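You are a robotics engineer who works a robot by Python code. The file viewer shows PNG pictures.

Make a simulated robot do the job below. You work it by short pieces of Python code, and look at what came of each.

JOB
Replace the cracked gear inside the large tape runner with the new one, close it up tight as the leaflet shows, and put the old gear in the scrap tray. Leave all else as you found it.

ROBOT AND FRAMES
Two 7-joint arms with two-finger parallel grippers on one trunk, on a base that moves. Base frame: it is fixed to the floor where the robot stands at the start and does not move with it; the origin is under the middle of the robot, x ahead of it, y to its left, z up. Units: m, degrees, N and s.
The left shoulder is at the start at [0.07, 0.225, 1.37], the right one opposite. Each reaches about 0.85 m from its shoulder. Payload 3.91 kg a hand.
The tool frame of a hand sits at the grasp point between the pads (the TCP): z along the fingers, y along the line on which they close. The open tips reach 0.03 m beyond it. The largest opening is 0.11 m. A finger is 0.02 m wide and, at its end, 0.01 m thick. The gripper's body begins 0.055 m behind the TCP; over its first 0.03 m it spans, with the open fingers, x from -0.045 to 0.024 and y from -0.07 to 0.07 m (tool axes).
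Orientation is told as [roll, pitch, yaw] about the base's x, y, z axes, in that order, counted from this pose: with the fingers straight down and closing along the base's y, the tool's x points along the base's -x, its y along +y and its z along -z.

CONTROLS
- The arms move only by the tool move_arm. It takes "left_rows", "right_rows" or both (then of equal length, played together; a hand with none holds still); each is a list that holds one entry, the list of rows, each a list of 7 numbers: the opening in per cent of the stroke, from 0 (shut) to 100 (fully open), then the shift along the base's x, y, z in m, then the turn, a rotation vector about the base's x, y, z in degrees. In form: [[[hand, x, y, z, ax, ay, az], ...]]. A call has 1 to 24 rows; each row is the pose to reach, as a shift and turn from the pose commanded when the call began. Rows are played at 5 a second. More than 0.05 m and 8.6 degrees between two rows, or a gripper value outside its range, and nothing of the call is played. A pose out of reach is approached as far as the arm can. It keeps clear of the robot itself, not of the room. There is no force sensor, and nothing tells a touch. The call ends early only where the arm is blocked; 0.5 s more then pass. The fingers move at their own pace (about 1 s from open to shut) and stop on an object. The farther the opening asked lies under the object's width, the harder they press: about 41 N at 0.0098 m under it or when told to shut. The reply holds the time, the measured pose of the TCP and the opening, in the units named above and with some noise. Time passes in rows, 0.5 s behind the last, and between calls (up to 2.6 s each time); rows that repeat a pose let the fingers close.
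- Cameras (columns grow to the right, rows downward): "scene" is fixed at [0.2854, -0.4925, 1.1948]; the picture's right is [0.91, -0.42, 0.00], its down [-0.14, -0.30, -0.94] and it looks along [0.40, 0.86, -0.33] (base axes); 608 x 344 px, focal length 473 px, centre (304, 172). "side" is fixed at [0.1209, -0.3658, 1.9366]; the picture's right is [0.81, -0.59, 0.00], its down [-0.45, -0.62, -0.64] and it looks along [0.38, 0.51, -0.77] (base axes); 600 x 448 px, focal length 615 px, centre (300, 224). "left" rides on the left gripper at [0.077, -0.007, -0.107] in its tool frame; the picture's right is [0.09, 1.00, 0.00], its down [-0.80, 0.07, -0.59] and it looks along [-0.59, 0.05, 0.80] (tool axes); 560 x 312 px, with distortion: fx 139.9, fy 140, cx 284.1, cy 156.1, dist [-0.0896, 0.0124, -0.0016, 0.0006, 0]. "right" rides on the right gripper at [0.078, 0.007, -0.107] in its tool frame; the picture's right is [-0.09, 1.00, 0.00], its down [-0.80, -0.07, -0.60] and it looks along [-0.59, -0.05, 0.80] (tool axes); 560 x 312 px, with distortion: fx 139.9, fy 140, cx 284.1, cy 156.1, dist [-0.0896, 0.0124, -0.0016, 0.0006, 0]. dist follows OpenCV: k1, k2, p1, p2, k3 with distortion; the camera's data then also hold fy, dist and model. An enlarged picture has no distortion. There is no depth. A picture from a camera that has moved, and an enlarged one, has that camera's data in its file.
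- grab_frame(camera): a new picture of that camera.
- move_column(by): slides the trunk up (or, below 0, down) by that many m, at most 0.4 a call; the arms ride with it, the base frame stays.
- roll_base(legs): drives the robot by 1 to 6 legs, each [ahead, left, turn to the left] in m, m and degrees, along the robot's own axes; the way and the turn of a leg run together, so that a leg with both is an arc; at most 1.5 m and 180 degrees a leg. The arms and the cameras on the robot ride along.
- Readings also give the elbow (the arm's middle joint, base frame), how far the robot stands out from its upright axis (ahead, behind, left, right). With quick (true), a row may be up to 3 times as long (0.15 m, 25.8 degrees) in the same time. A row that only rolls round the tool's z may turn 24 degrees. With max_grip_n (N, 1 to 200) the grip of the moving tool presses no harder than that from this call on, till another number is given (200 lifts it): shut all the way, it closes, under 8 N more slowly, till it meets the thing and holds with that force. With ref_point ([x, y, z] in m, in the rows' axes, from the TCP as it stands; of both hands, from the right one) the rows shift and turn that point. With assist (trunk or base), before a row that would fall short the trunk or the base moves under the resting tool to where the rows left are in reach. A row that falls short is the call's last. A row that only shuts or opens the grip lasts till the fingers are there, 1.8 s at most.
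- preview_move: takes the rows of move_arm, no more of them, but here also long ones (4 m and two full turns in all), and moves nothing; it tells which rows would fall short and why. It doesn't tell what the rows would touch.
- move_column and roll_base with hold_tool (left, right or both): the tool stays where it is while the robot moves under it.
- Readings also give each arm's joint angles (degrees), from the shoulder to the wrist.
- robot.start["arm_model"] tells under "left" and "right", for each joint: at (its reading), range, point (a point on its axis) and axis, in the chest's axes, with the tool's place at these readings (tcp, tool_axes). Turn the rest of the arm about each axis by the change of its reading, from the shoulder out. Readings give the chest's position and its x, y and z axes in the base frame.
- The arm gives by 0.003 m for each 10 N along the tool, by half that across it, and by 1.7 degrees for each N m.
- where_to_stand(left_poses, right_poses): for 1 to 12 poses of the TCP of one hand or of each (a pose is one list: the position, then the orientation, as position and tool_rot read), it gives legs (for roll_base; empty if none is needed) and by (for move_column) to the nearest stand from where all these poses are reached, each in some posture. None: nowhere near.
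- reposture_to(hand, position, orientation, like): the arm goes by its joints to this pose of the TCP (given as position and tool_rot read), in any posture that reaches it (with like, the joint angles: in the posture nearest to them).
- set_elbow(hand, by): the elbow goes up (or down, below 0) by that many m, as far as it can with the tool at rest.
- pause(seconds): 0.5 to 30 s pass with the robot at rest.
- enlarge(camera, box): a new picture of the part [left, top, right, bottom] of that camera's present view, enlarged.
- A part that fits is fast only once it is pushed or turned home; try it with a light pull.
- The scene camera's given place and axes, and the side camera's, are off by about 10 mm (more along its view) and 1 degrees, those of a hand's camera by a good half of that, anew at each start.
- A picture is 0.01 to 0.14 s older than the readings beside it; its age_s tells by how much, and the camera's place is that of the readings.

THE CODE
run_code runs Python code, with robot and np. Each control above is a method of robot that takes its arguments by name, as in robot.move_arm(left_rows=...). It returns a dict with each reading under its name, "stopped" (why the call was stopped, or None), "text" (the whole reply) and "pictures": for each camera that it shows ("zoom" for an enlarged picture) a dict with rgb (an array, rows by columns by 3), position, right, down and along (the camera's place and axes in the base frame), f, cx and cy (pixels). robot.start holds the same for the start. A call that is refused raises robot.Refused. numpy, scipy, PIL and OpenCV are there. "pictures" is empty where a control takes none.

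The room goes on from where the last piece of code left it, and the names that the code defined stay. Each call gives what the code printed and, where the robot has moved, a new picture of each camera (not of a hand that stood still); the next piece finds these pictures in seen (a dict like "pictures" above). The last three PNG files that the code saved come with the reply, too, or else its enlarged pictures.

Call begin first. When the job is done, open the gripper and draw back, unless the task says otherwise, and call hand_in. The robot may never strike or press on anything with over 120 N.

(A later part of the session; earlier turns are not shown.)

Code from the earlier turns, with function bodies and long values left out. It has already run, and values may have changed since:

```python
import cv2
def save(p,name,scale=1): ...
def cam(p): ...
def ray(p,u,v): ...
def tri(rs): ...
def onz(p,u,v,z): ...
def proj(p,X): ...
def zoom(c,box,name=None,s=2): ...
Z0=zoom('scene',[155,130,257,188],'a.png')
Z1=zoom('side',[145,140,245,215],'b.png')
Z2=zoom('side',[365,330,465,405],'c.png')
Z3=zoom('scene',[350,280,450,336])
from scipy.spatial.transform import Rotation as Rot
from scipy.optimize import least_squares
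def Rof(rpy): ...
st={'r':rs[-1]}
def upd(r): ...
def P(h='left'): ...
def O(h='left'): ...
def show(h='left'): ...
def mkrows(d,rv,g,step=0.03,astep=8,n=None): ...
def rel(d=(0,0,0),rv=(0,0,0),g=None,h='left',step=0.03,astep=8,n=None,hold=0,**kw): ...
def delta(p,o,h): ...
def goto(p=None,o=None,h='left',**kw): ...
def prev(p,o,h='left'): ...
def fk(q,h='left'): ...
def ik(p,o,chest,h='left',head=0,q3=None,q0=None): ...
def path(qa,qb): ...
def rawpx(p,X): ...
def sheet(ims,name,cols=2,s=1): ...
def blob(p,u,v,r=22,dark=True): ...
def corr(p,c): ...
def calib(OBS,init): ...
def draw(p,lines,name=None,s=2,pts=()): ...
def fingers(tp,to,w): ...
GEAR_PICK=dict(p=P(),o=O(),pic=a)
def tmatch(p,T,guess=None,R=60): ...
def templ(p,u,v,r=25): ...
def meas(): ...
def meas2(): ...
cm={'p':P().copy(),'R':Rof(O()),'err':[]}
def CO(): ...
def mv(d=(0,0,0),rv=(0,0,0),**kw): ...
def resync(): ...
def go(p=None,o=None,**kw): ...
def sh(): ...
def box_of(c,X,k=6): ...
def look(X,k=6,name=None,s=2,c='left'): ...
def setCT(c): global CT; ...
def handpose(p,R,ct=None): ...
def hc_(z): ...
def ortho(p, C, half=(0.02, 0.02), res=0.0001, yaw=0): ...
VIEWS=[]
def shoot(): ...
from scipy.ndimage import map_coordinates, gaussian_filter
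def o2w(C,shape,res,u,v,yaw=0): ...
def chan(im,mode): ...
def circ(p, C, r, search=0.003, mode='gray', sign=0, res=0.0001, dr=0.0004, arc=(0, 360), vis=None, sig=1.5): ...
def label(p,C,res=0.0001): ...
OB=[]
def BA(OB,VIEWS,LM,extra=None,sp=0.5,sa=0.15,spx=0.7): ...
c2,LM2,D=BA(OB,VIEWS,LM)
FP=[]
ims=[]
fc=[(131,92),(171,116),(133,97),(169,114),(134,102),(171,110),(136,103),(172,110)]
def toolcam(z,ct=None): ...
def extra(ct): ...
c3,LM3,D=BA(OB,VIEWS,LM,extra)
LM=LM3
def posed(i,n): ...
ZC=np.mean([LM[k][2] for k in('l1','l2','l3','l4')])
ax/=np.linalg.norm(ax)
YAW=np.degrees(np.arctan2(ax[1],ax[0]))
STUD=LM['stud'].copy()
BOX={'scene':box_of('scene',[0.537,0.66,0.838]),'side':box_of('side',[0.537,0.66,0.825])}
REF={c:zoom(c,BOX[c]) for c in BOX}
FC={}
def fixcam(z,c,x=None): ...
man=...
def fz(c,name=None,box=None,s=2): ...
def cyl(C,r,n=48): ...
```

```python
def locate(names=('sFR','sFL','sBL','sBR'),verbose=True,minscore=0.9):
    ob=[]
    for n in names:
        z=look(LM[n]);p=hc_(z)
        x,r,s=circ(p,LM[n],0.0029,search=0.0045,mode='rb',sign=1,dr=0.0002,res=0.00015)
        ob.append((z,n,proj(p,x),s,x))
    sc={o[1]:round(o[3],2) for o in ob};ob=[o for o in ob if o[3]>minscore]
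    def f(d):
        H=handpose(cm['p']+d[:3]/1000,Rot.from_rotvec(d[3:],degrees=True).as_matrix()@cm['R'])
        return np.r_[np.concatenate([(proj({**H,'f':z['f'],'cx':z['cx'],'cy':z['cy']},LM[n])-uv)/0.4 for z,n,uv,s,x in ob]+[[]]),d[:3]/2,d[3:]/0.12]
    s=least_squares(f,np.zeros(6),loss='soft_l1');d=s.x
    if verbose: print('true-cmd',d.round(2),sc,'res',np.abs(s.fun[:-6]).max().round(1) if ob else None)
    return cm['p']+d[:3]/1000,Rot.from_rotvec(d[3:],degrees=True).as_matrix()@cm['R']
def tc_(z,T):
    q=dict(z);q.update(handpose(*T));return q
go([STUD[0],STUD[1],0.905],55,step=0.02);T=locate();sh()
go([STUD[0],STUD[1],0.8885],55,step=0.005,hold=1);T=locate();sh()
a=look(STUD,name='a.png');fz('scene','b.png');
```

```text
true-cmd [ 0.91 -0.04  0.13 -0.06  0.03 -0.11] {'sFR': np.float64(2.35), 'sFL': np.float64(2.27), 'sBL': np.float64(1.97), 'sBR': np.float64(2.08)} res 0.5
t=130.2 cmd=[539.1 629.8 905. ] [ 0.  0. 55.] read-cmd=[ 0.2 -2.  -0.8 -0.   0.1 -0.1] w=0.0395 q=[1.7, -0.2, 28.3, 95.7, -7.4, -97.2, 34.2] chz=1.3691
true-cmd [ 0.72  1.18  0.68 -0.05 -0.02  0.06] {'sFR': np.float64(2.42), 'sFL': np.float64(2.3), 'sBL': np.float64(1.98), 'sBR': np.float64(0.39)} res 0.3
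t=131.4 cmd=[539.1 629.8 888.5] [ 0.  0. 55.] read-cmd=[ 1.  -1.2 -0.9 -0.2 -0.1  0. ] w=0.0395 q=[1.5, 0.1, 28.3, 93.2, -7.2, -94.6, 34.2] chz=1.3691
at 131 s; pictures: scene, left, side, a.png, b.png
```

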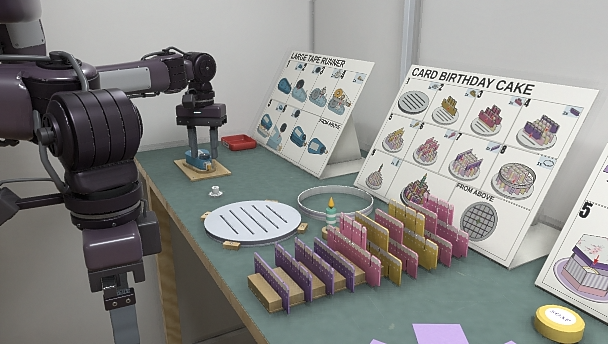

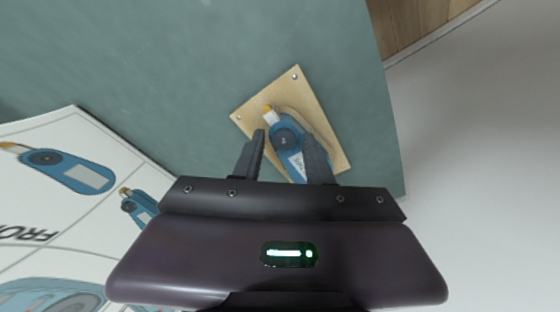

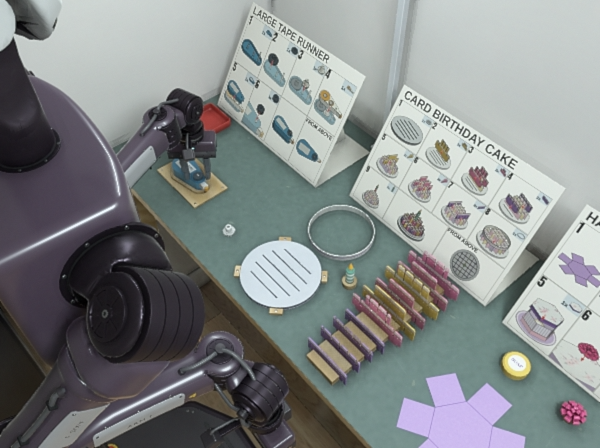

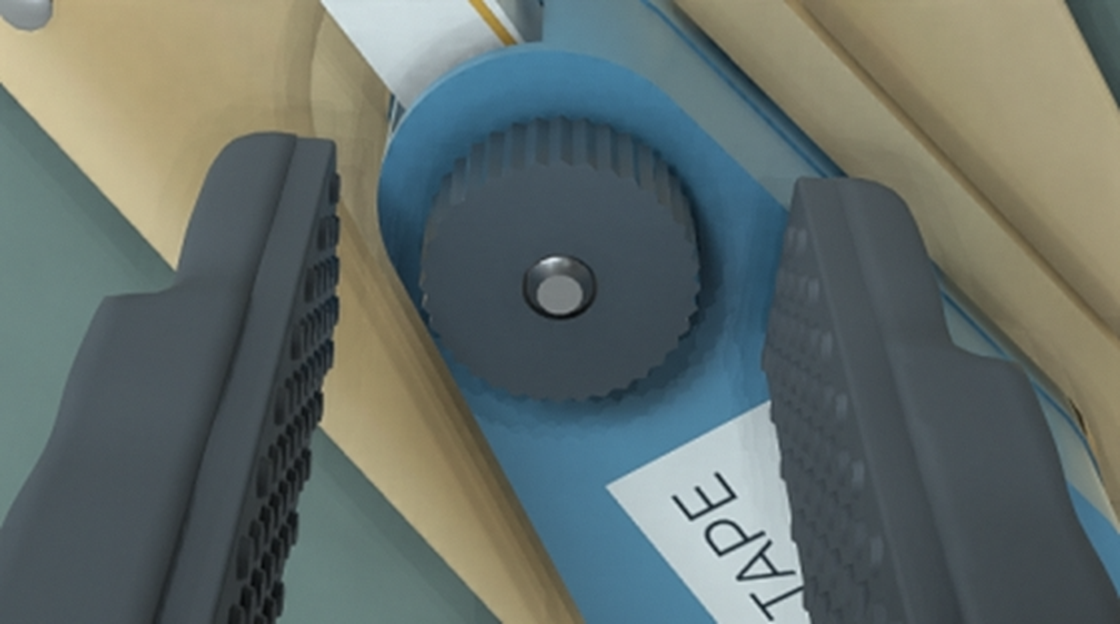

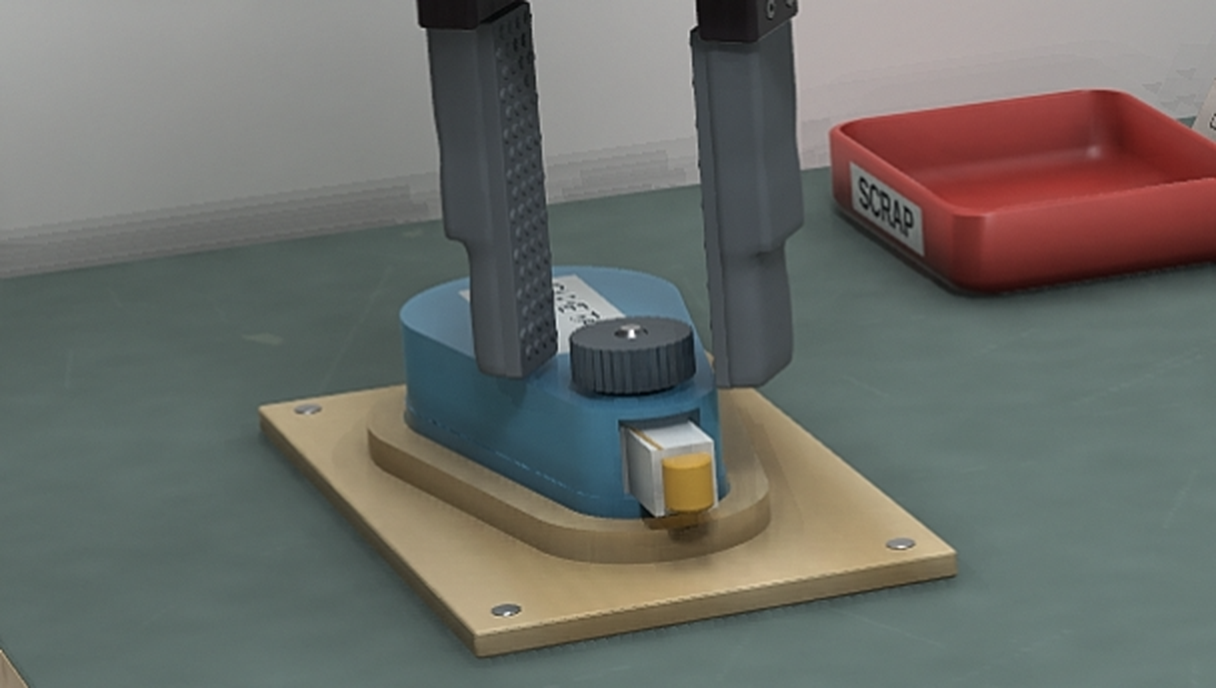

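```python
mv([-0.0007,-0.0007,0],hold=1);T=locate()
mv(g=0,max_grip_n=30,hold=2);sh();T=locate()
a0=look(STUD);b0=fz('scene')
ims=[a0]
for i in range(3):
    mv(rv=[0,0,13.33],astep=4);sh();ims.append(look(STUD))
T=locate()
sheet(ims,'a.png');fz('scene','b.png');fz('side','c.png');
```

```text
true-cmd [ 0.44  0.42 -0.12 -0.03 -0.02  0.02] {'sFR': np.float64(2.4), 'sFL': np.float64(2.33), 'sBL': np.float64(1.99), 'sBR': np.float64(0.43)} res 0.2
t=134.0 cmd=[538.4 629.1 888.5] [ 0.  0. 55.] read-cmd=[ 0.1 -1.7  0.2  0.1  0.   0.1] w=0.0232 q=[1.2, 0.1, 27.8, 93.4, -7.1, -94.6, 34.5] chz=1.3691
true-cmd [0.57 0.45 0.52 0.08 0.03 0.02] {'sFR': np.float64(2.39), 'sFL': np.float64(2.34), 'sBL': np.float64(2.01), 'sBR': np.float64(0.39)} res 0.3
t=135.1 cmd=[538.4 629.1 888.5] [ 0.   0.  68.3] read-cmd=[ 0.7 -2.7  0.1  0.1  0.2 -0.2] w=0.0232 q=[1.1, 0.6, 26.0, 93.3, -0.8, -94.6, 43.1] chz=1.369
t=136.2 cmd=[538.4 629.1 888.5] [ 0.   0.  81.7] read-cmd=[ 0.7 -3.   0.2 -0.1  0.1 -0.2] w=0.0232 q=[0.8, 0.8, 24.7, 93.5, 5.5, -94.5, 51.5] chz=1.3691
t=137.5 cmd=[538.4 629.1 888.5] [ 0.  0. 95.] read-cmd=[-0.6 -2.2 -1.4  0.1 -0.1 -0.1] w=0.0232 q=[0.6, 1.3, 23.1, 93.5, 11.9, -94.5, 60.1] chz=1.3686
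true-cmd [-0.08 -0.09  0.32 -0.    0.02 -0.11] {'sFR': np.float64(2.42), 'sFL': np.float64(2.29), 'sBL': np.float64(0.42), 'sBR': np.float64(0.54)} res 0.3
at 137 s; pictures: scene, left, side, a.png, b.png, c.png
```

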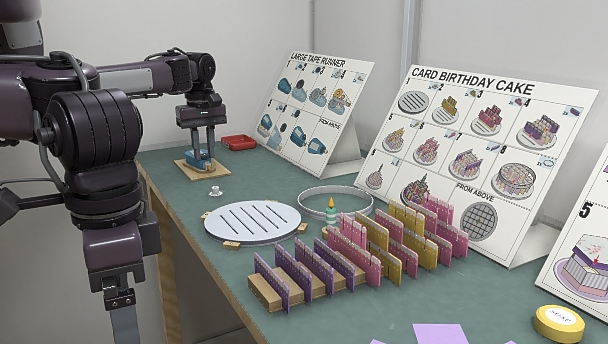

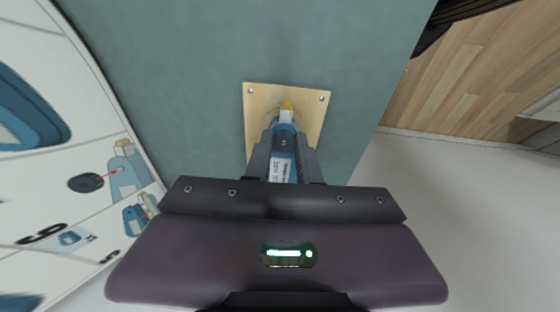

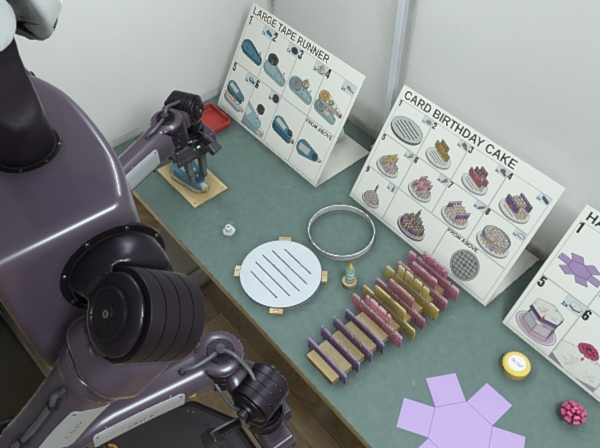

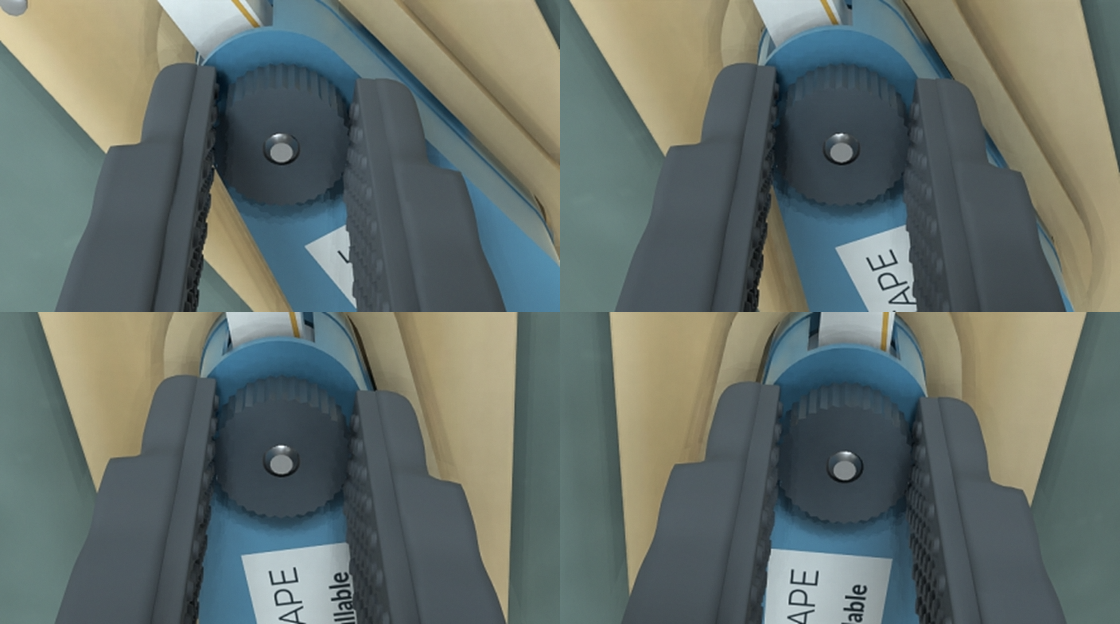

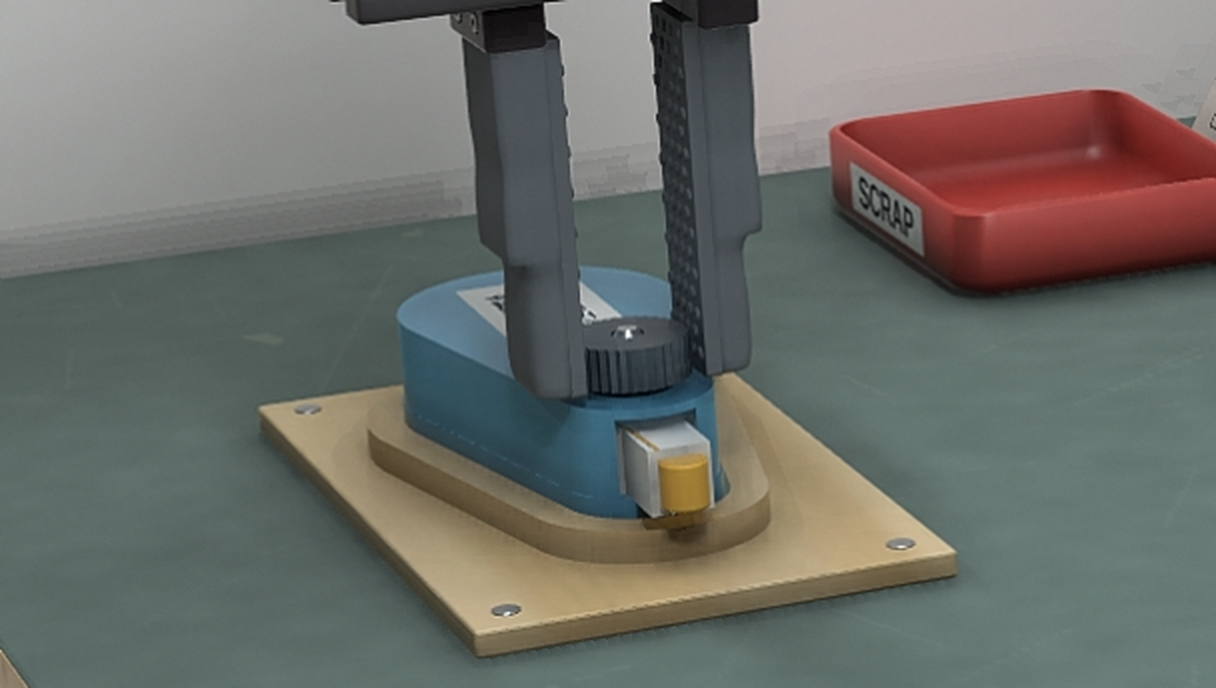

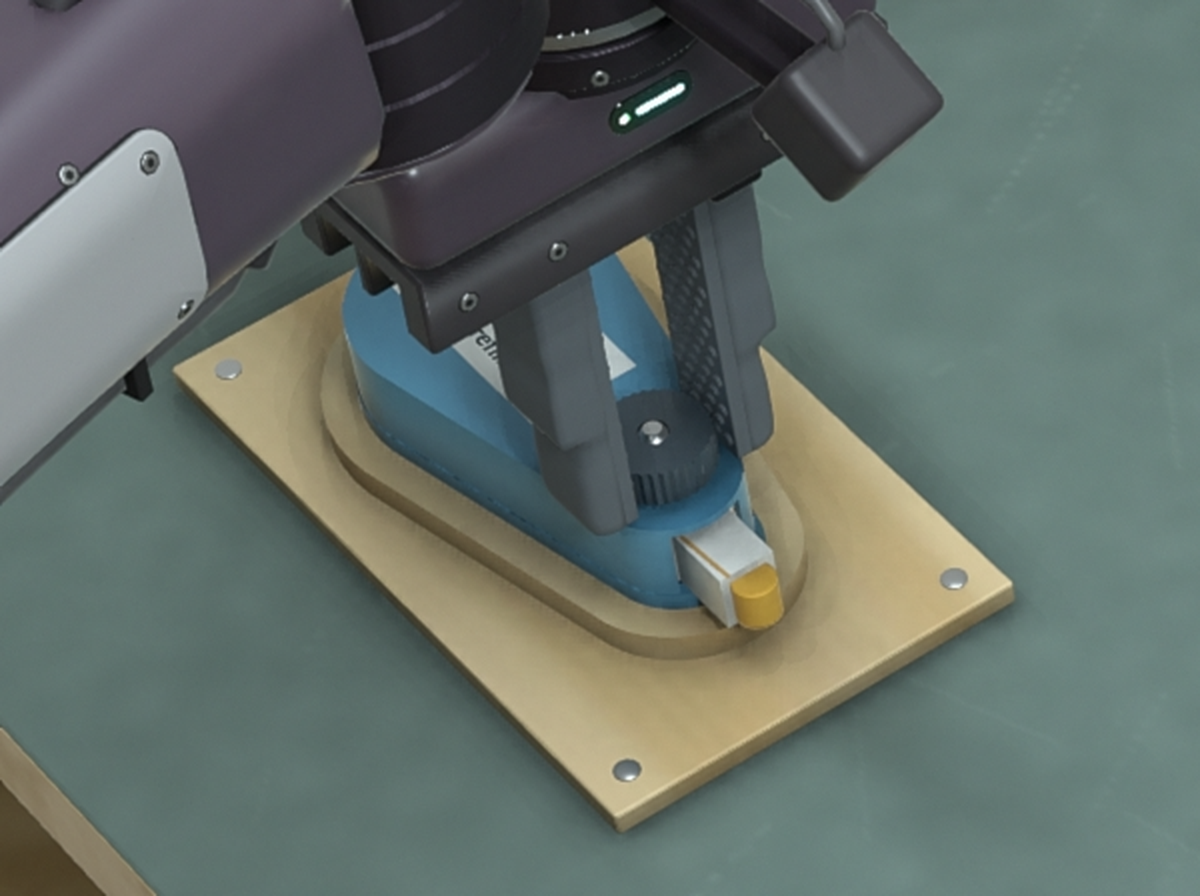

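```python
NX=np.array([0.5388,0.6295])
turned=40
mv([NX[0]-cm['p'][0],NX[1]-cm['p'][1],0.0003],rv=[0,0,130],astep=8);turned+=130;sh();T=locate()
mv(g=33,hold=1)
mv(rv=[0,0,-130],astep=15);sh();T=locate()
def nutstate(T,zguess,vis=None):
    # height of the nut's top, from its hole against the stud, and from the scene camera
    z=look(STUD);p=tc_(z,T)
    xs,r,s=circ(p,STUD,0.00198,search=0.002,sign=-1,dr=0.0002,res=0.00007,vis=vis)
    return xs,s
b=fz('scene','b.png');a=look(STUD,name='a.png')
Tn=templ(REF['scene'],316,178,20);Tc=templ(REF['scene'],340,235,22)
print(tmatch(b,Tn),tmatch(b,Tc))
```

```text
t=141.3 cmd=[538.8 629.5 888.8] [   0.    0. -135.] read-cmd=[-1.1 -0.3 -1.2  0.  -0.3  0.1] w=0.0232 q=[6.3, 7.9, 9.6, 85.1, 70.2, -97.1, 144.9] chz=1.3692
true-cmd [-0.14  0.2   0.68 -0.02 -0.29 -0.51] {'sFR': np.float64(2.16), 'sFL': np.float64(2.02), 'sBL': np.float64(2.32), 'sBR': np.float64(2.81)} res 1.4
t=144.7 cmd=[538.8 629.5 888.8] [ 0.  0. 95.] read-cmd=[ 0.1 -2.3 -1.2 -0.1  0.1 -0.3] w=0.0368 q=[0.9, 1.6, 22.7, 93.1, 13.5, -94.7, 58.7] chz=1.3691
true-cmd [ 0.19  0.71  0.7   0.    0.   -0.02] {'sFR': np.float64(2.42), 'sFL': np.float64(2.28), 'sBL': np.float64(0.49), 'sBR': np.float64(0.57)} res 0.1
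(np.float32(314.83923), np.float32(177.79022), 0.9608287811279297) (np.float32(338.8575), np.float32(235.84877), 0.9689005613327026)
at 145 s; pictures: scene, left, side, b.png, a.png
```

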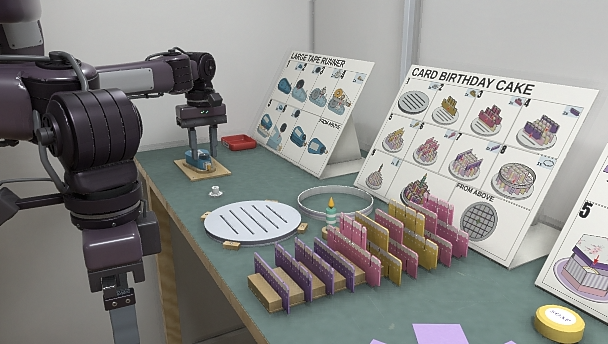

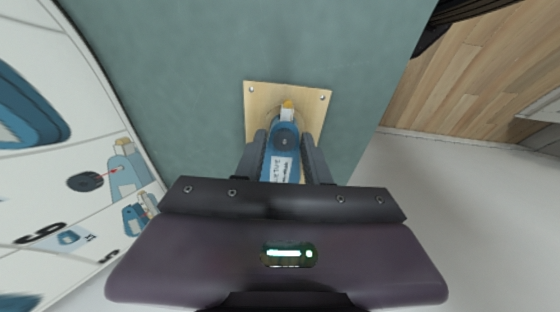

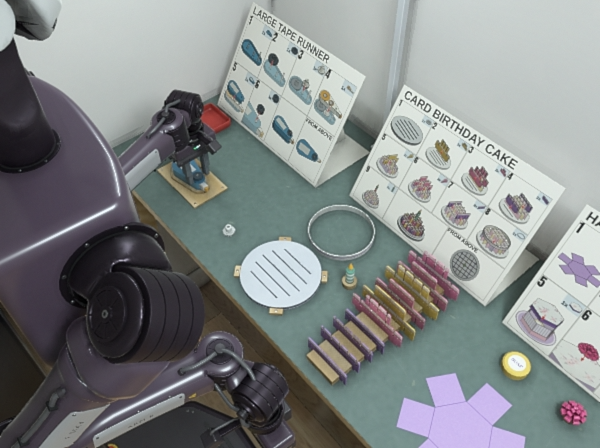

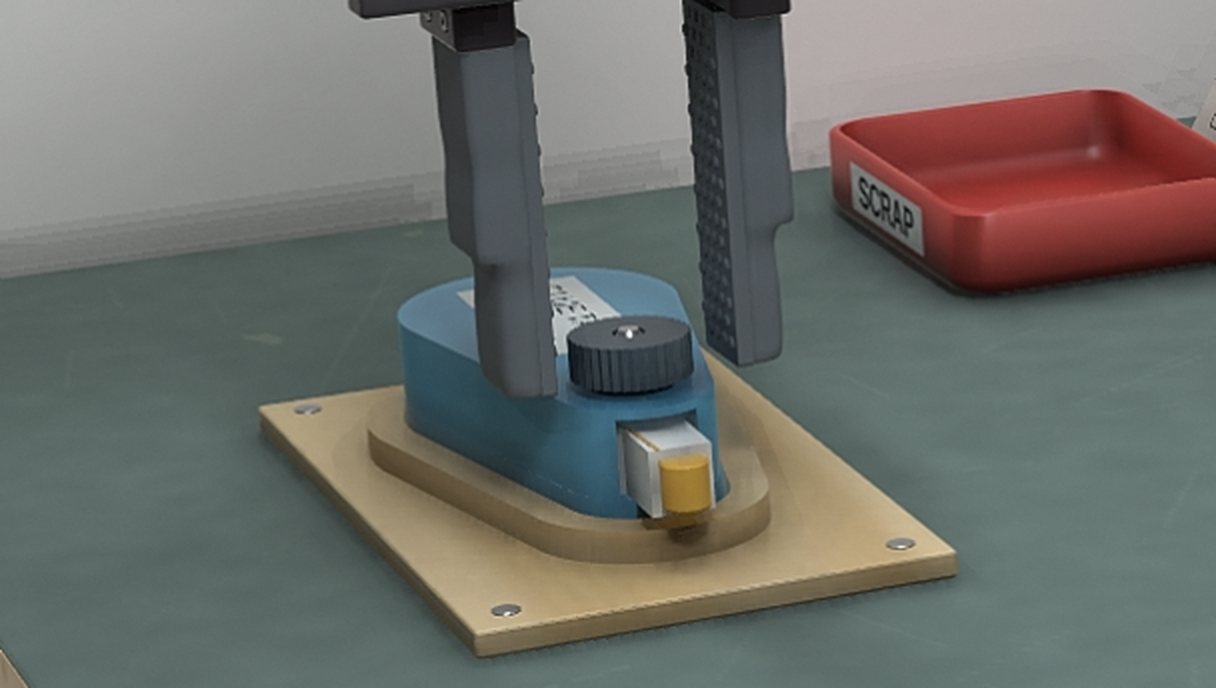

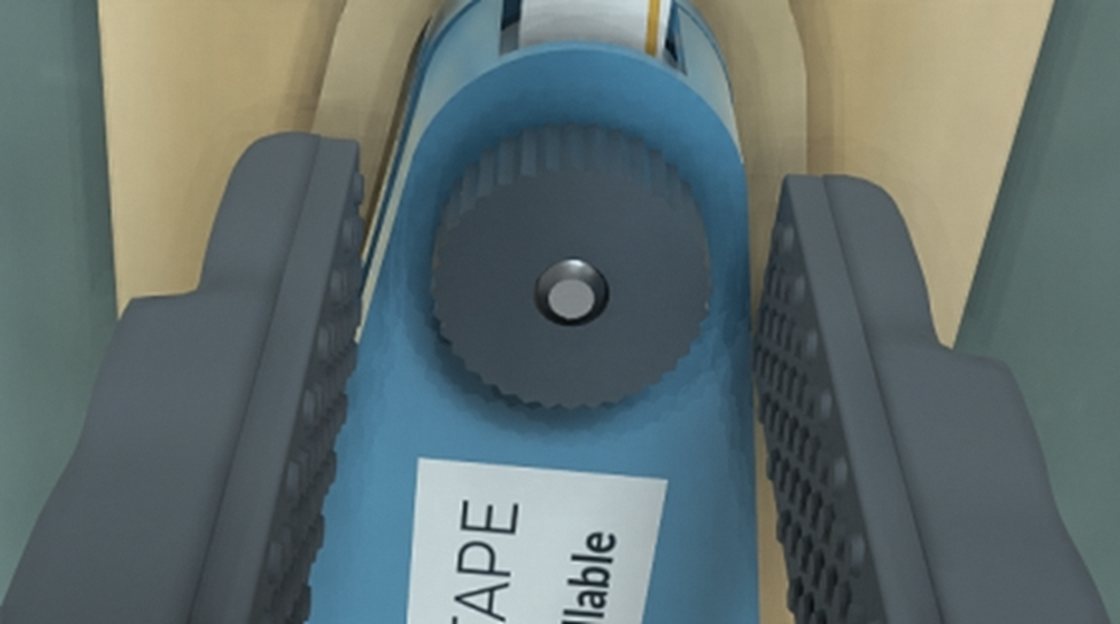

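```python
def crop(z,u,v,w,h,s=3): return cv2.resize(z['rgb'][v-h:v+h,u-w:u+w].astype(np.uint8),None,fx=s,fy=s,interpolation=cv2.INTER_CUBIC)
def gray(z): return z['rgb'].astype(np.float32).mean(2)
TN=gray(b)[165:190,292:338].copy()
def nut_h():
    b=fz('scene');n=tmatch({'rgb':b['rgb'][110:215,270:360]},TN);c=tmatch(b,Tc)
    return round(0.46+((177.5-235.85)-(n[1]+110-c[1]))*0.437,2),round(n[2],2),np.round(c[:2],1),b
print(nut_h()[:3])
ZG=0.8880
def stroke(deg=180,force=25,y0=45):
    global turned
    s=np.sign(deg)
    mv(g=0,max_grip_n=force,hold=1);w=st['r']['left_grip_width']
    mv([0,0,deg/360*0.001],rv=[0,0,deg],astep=12);turned+=deg;e=cm['err'][-1].round(1)
    mv(g=33)
    return w,e
mv(rv=[0,0,-50],astep=15);go([*NX,ZG+turned/360e3])
ims=[]
for k in range(4):
    w,e=stroke();mv(rv=[0,0,-130],astep=18);h=nut_h();print(turned,round(turned/360,2),h[:3],w,e);ims.append(crop(h[3],320,185,70,55));mv(rv=[0,0,-50],astep=18)
sh();sheet(ims,'a.png');look(STUD,name='b.png');
```

```text
(np.float32(0.45), 1.0, array([338.9, 235.8], dtype=float32))
350 0.97 (np.float32(0.9), 0.94, array([337.8, 235.7], dtype=float32)) 0.0235 [-1.7 -1.7 -0.4 -0.2  0.1 -0.1]
530 1.47 (np.float32(1.19), 0.89, array([339. , 235.7], dtype=float32)) 0.0235 [ 0.6 -2.1 -0.8 -0.1  0.1  0. ]
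710 1.97 (np.float32(1.42), 0.81, array([342.1, 235. ], dtype=float32)) 0.0236 [-0.3 -1.3 -0.7 -0.   0.6  0.3]
890 2.47 (np.float32(1.82), 0.72, array([341.5, 235.4], dtype=float32)) 0.0231 [ 0.6 -2.1 -1.5 -0.   0.4  0.2]
t=181.3 cmd=[538.8 629.5 890.5] [ 0.  0. 45.] read-cmd=[-0.1 -0.3 -1.4  0.3 -0.  -0.2] w=0.0361 q=[1.2, 0.2, 27.8, 93.7, -7.3, -94.6, 24.4] chz=1.3696
at 181 s; pictures: scene, left, side, a.png, b.png
```

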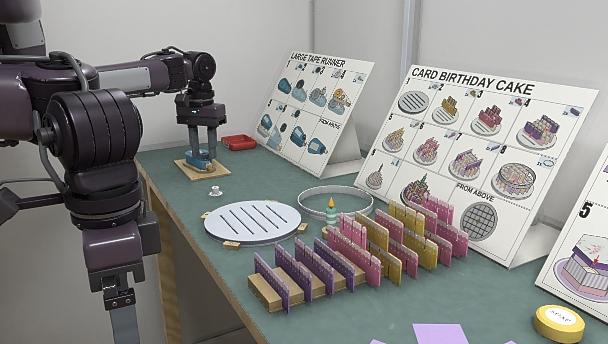

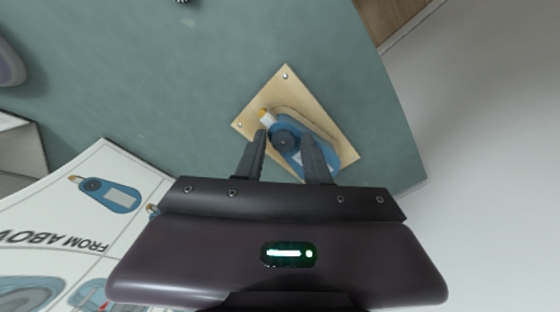

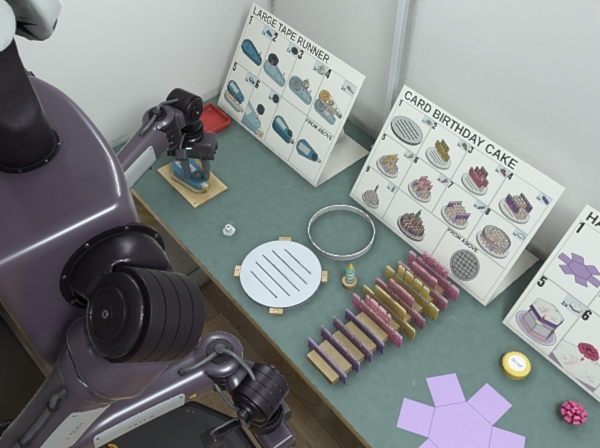

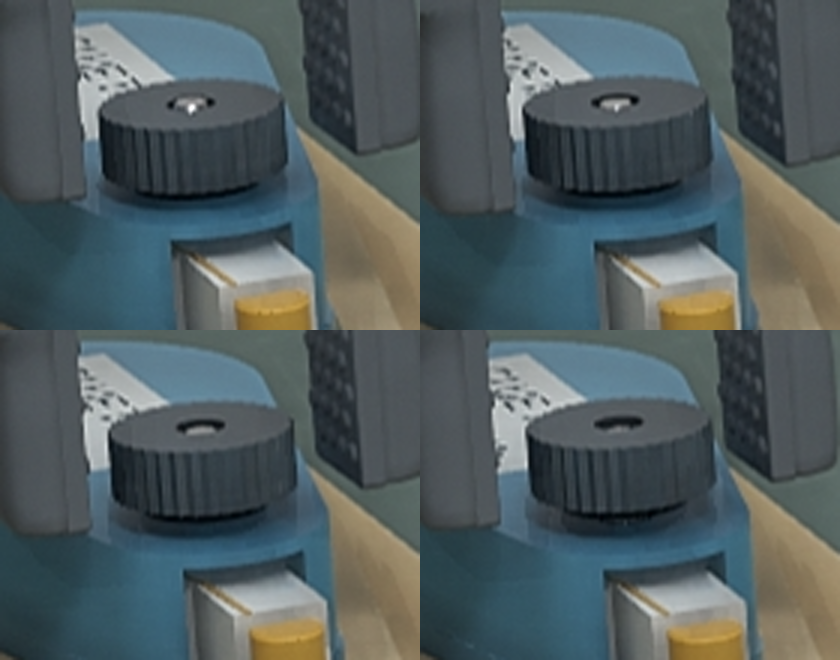

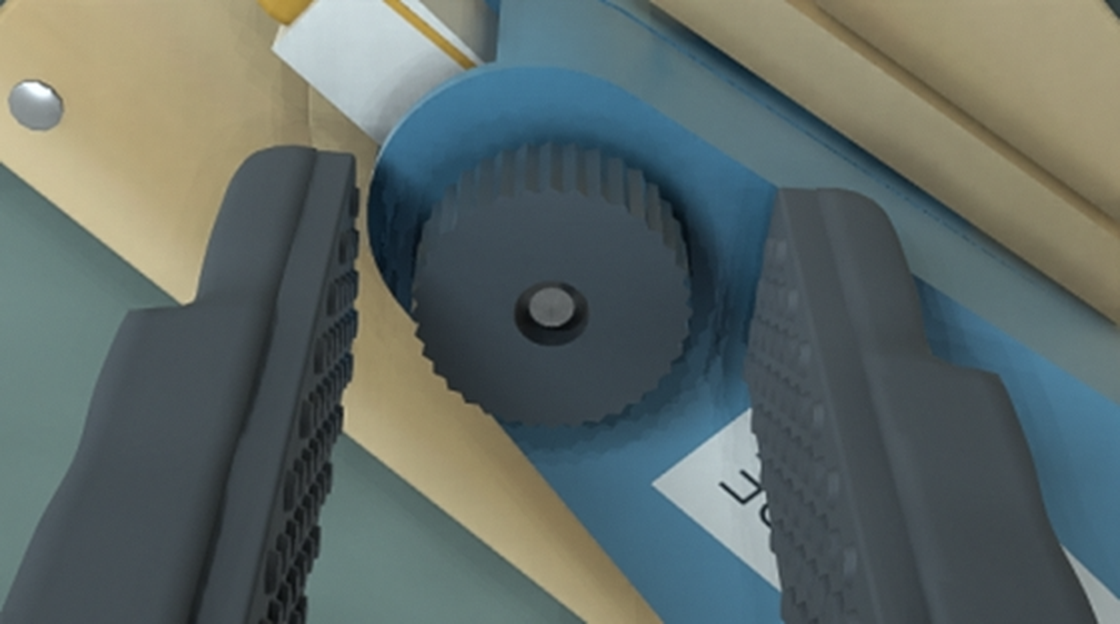

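```python
def edge(pr,sign,lo,hi):
    d=np.diff(gaussian_filter(pr,0.7))*sign;i=lo+np.argmax(d[lo:hi]);return i+1+0.5*(d[i-1]-d[i+1])/(d[i-1]-2*d[i]+d[i+1])
def nut_h(b=None,exp=None):
    b=b or fz('scene');c=tmatch(b,Tc);du=c[0]-340;u=int(round(316+du));g=gray(b)
    exp=turned/360 if exp is None else exp
    pr=g[:,u-8:u+9].mean(1);y=int(round(177-exp/0.437))
    e=edge(pr,-1,y-5,y+5)   # top front edge of the nut
    return round(float((c[1]-235-e+176.6)*0.437),2),round(float(e),2),np.round(c[:2],1),b
print(nut_h(REF['scene'],0)[:3],nut_h(h[3])[:3])
ims=[]
for k in range(4):
    w,e=stroke();mv(rv=[0,0,-130],astep=18);h=nut_h();print(turned,round(turned/360,2),h[:3],w,e);ims.append(crop(h[3],320,185,70,55));mv(rv=[0,0,-50],astep=18)
sh();sheet(ims,'a.png');look(STUD,name='b.png');
```

```text
(0.72, 174.96, array([340., 235.], dtype=float32)) (3.39, 169.25, array([341.5, 235.4], dtype=float32))
1070 2.97 (3.94, 168.22, array([338.1, 235.6], dtype=float32)) 0.0236 [-0.7 -1.2 -1.5 -0.4  0.1  0.2]
1250 3.47 (4.56, 167.26, array([338.6, 236.1], dtype=float32)) 0.0237 [ 0.4 -0.6 -0.3 -0.1  0.  -0.1]
1430 3.97 (5.01, 165.79, array([338.9, 235.6], dtype=float32)) 0.0233 [-1.3 -0.8 -0.5 -0.1 -0.   0.2]
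1610 4.47 (4.88, 166.05, array([338.3, 235.6], dtype=float32)) 0.0232 [ 0.1 -1.1  0.1 -0.2 -0.1  0.1]
t=215.4 cmd=[538.8 629.5 892.5] [ 0.  0. 45.] read-cmd=[-0.4 -0.6 -0.4 -0.1  0.1 -0.4] w=0.0364 q=[1.5, -0.1, 28.6, 93.9, -9.1, -95.2, 25.3] chz=1.3688
at 215 s; pictures: scene, left, side, a.png, b.png
```

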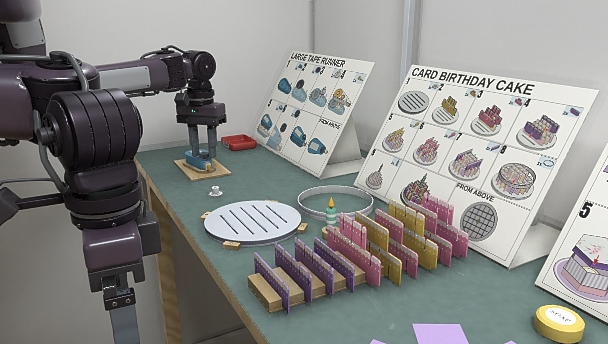

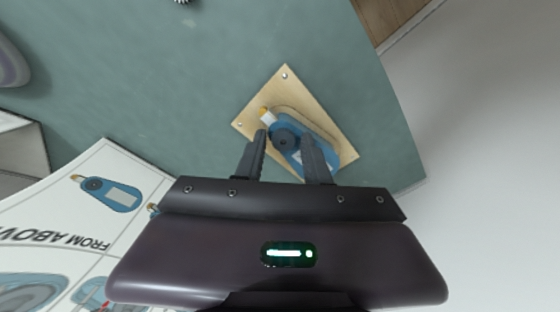

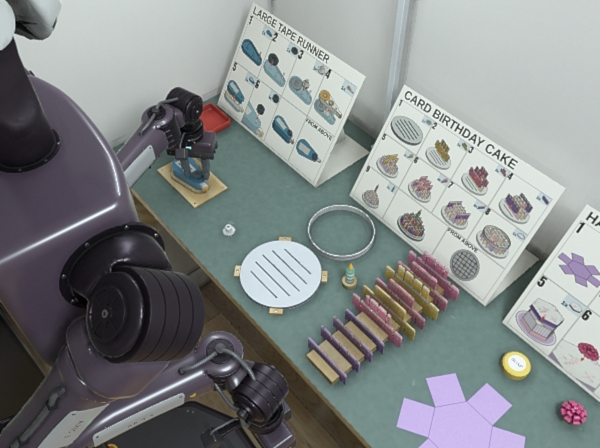

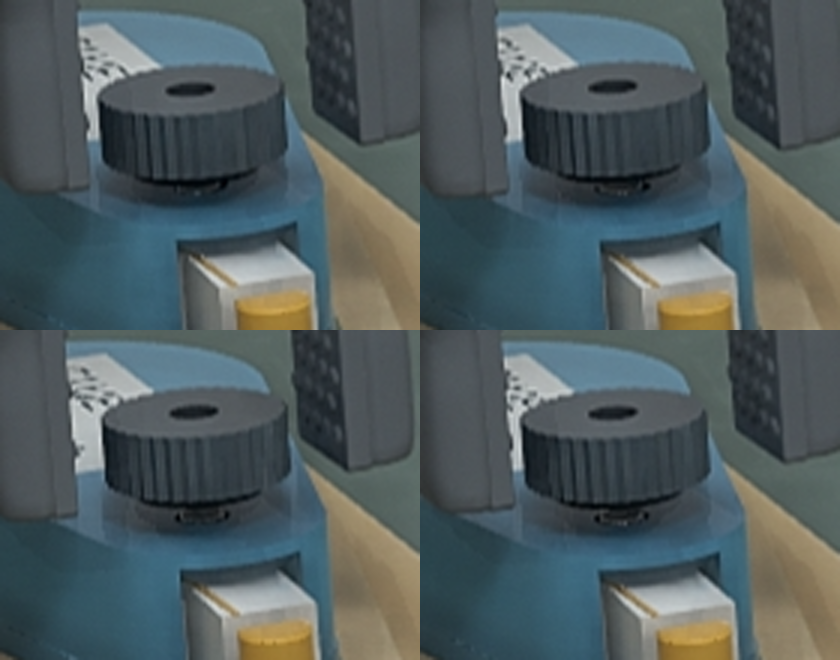

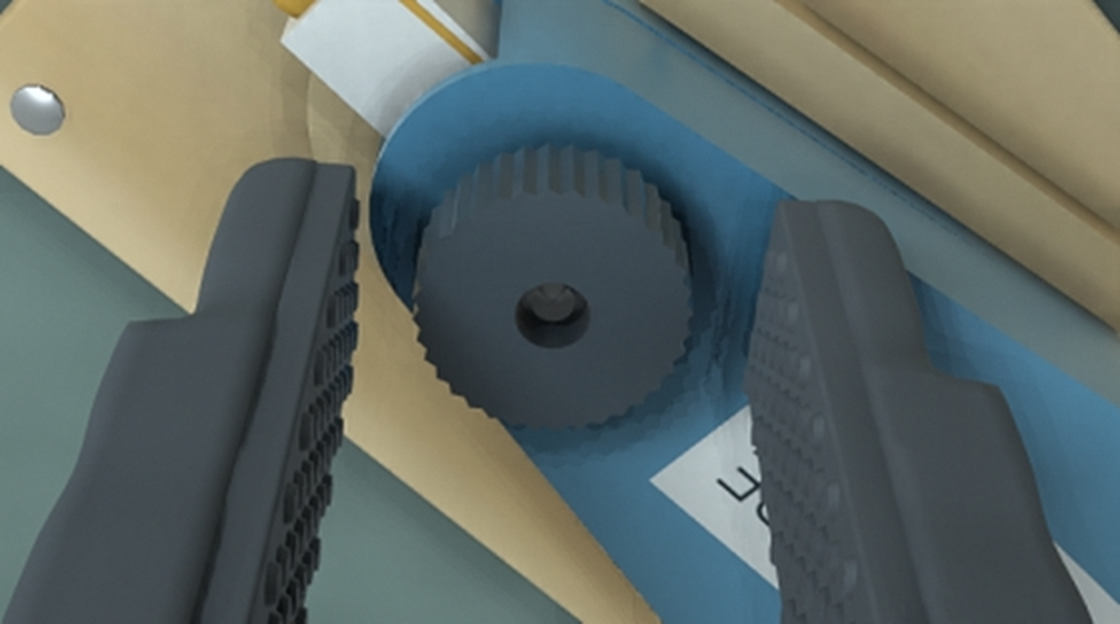

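```python
go([*NX,0.8920],95,astep=15,hold=1);T=locate()
e=np.r_[STUD[:2]-T[0][:2],0]
mv(g=0,max_grip_n=12,hold=2);sh();T=locate();print(nut_h(exp=4.2)[:3])
NUT_PICK=dict(cp=cm['p'].copy(),T=T,pic=look(STUD))
mv([0,0,0.003],rv=[0,0,10],n=4,hold=1);sh();T=locate();print(nut_h(exp=7.2)[:3])
fz('scene','a.png');look(STUD,name='b.png');
```

```text
true-cmd [ 0.02 -0.47  0.93 -0.   -0.01  0.05] {'sFR': np.float64(2.41), 'sFL': np.float64(2.24), 'sBL': np.float64(0.74), 'sBR': np.float64(0.53)} res 0.2
t=218.4 cmd=[538.8 629.5 892. ] [ 0.  0. 95.] read-cmd=[-1.4 -2.4 -1.2  0.2  0.   0.3] w=0.0241 q=[0.7, 1.8, 22.2, 93.8, 14.9, -95.1, 58.4] chz=1.3688
true-cmd [-0.09 -0.05  0.75 -0.   -0.02  0.16] {'sFR': np.float64(2.41), 'sFL': np.float64(2.25), 'sBL': np.float64(0.62), 'sBR': np.float64(0.6)} res 0.4
(5.06, 165.67, array([338.3, 235.6], dtype=float32))
t=220.2 cmd=[538.8 629.5 895. ] [  0.   0. 105.] read-cmd=[ 0.3 -0.3  1.9  0.3 -0.  -0.1] w=0.0241 q=[0.7, 2.7, 20.7, 94.0, 19.5, -95.8, 64.9] chz=1.3688
true-cmd [ 0.31  1.21  1.42  0.25 -0.    0.04] {'sFR': np.float64(2.44), 'sFL': np.float64(2.24), 'sBL': np.float64(0.55), 'sBR': np.float64(1.03)} res 1.8
(7.94, 158.36, array([339. , 234.9], dtype=float32))
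at 220 s; pictures: scene, left, side, a.png, b.png
```

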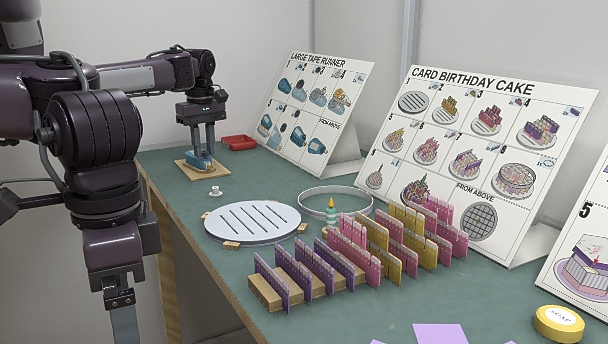

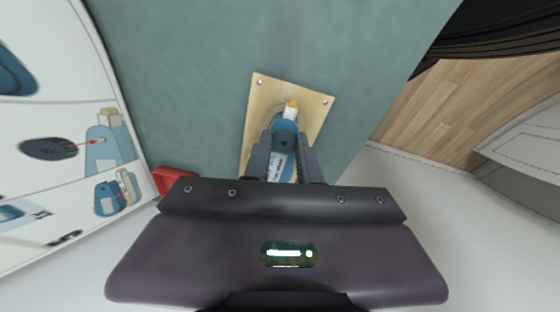

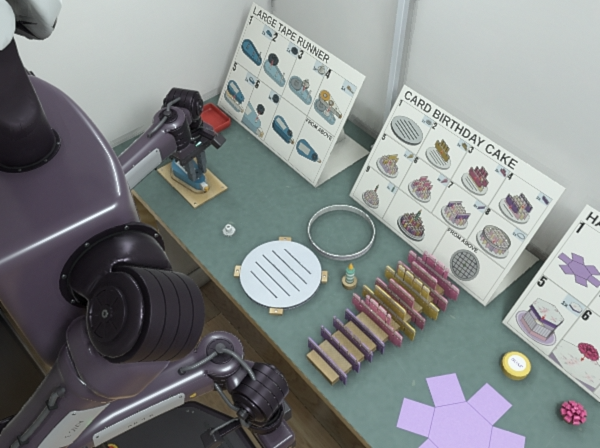

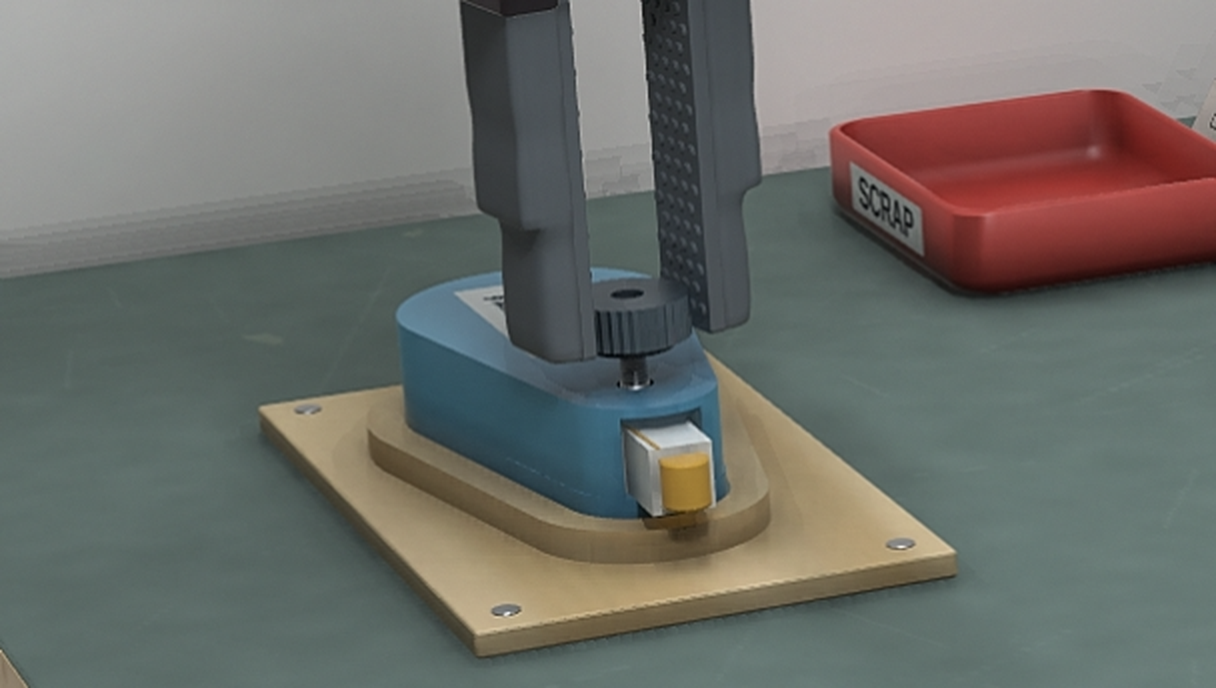

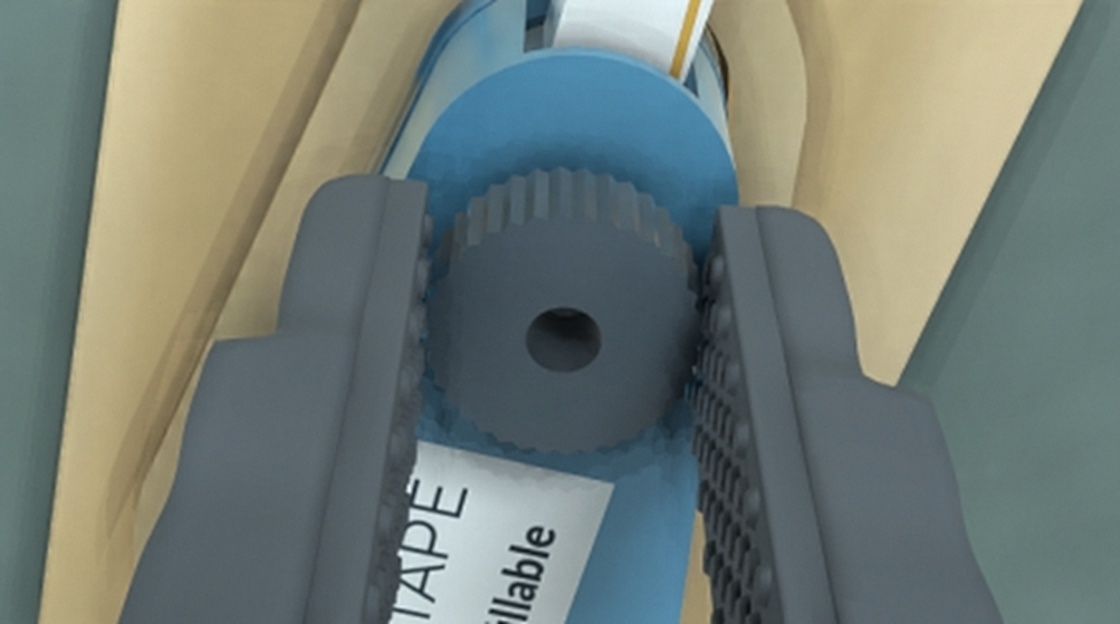

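```python
mv([0,0,0.012],step=0.003);mv([0,0,0.025],rv=[0,0,-10]);sh()
b=fz('scene');s_=fz('side')
for a_,c_,bot in (((956,554),(1013,585),(956,574)),((479,635),(618,817),(480,655))):
    x,e=tri([ray(b,a_[0]/2,a_[1]/2),ray(s_,c_[0]/2,c_[1]/2)]);o,d=ray(b,bot[0]/2,bot[1]/2);print(x.round(4),np.round(e,5),(o+d*(x[1]-o[1])/d[1]).round(4))
go([0.575,0.47,0.93],95);go([0.575,0.47,0.862],95,step=0.015,hold=1);sh()
def fbox(c,X,k=6):
    p=fixcam(robot.start['pictures'][c],c);H,W=p['rgb'].shape[:2];u,v=proj(p,X);w,h=W/k/2,H/k/2
    return [round(u-w),round(v-h),round(u+w),round(v+h)]
fz('scene','a.png',fbox('scene',cm['p']-[0,0,0.03]));fz('side','b.png');
```

```text
t=222.1 cmd=[538.8 629.5 932. ] [ 0.  0. 95.] read-cmd=[-0.3  0.3 -0.2  0.5 -0.1 -0. ] w=0.0241 q=[0.8, 2.7, 22.9, 99.6, 9.6, -101.4, 62.9] chz=1.369
[0.5918 0.5839 0.8261] [5.e-05 5.e-05] [0.5916 0.5839 0.8218]
[0.4933 0.5782 0.8254] [3.e-05 3.e-05] [0.4932 0.5782 0.8212]
t=225.1 cmd=[575. 470. 862.] [ 0.  0. 95.] read-cmd=[-1.6 -1.1  0.6  0.4  0.   0.2] w=0.0241 q=[1.0, 0.5, -1.9, 89.6, 15.9, -90.6, 81.4] chz=1.3703
at 225 s; pictures: scene, left, side, a.png, b.png
```

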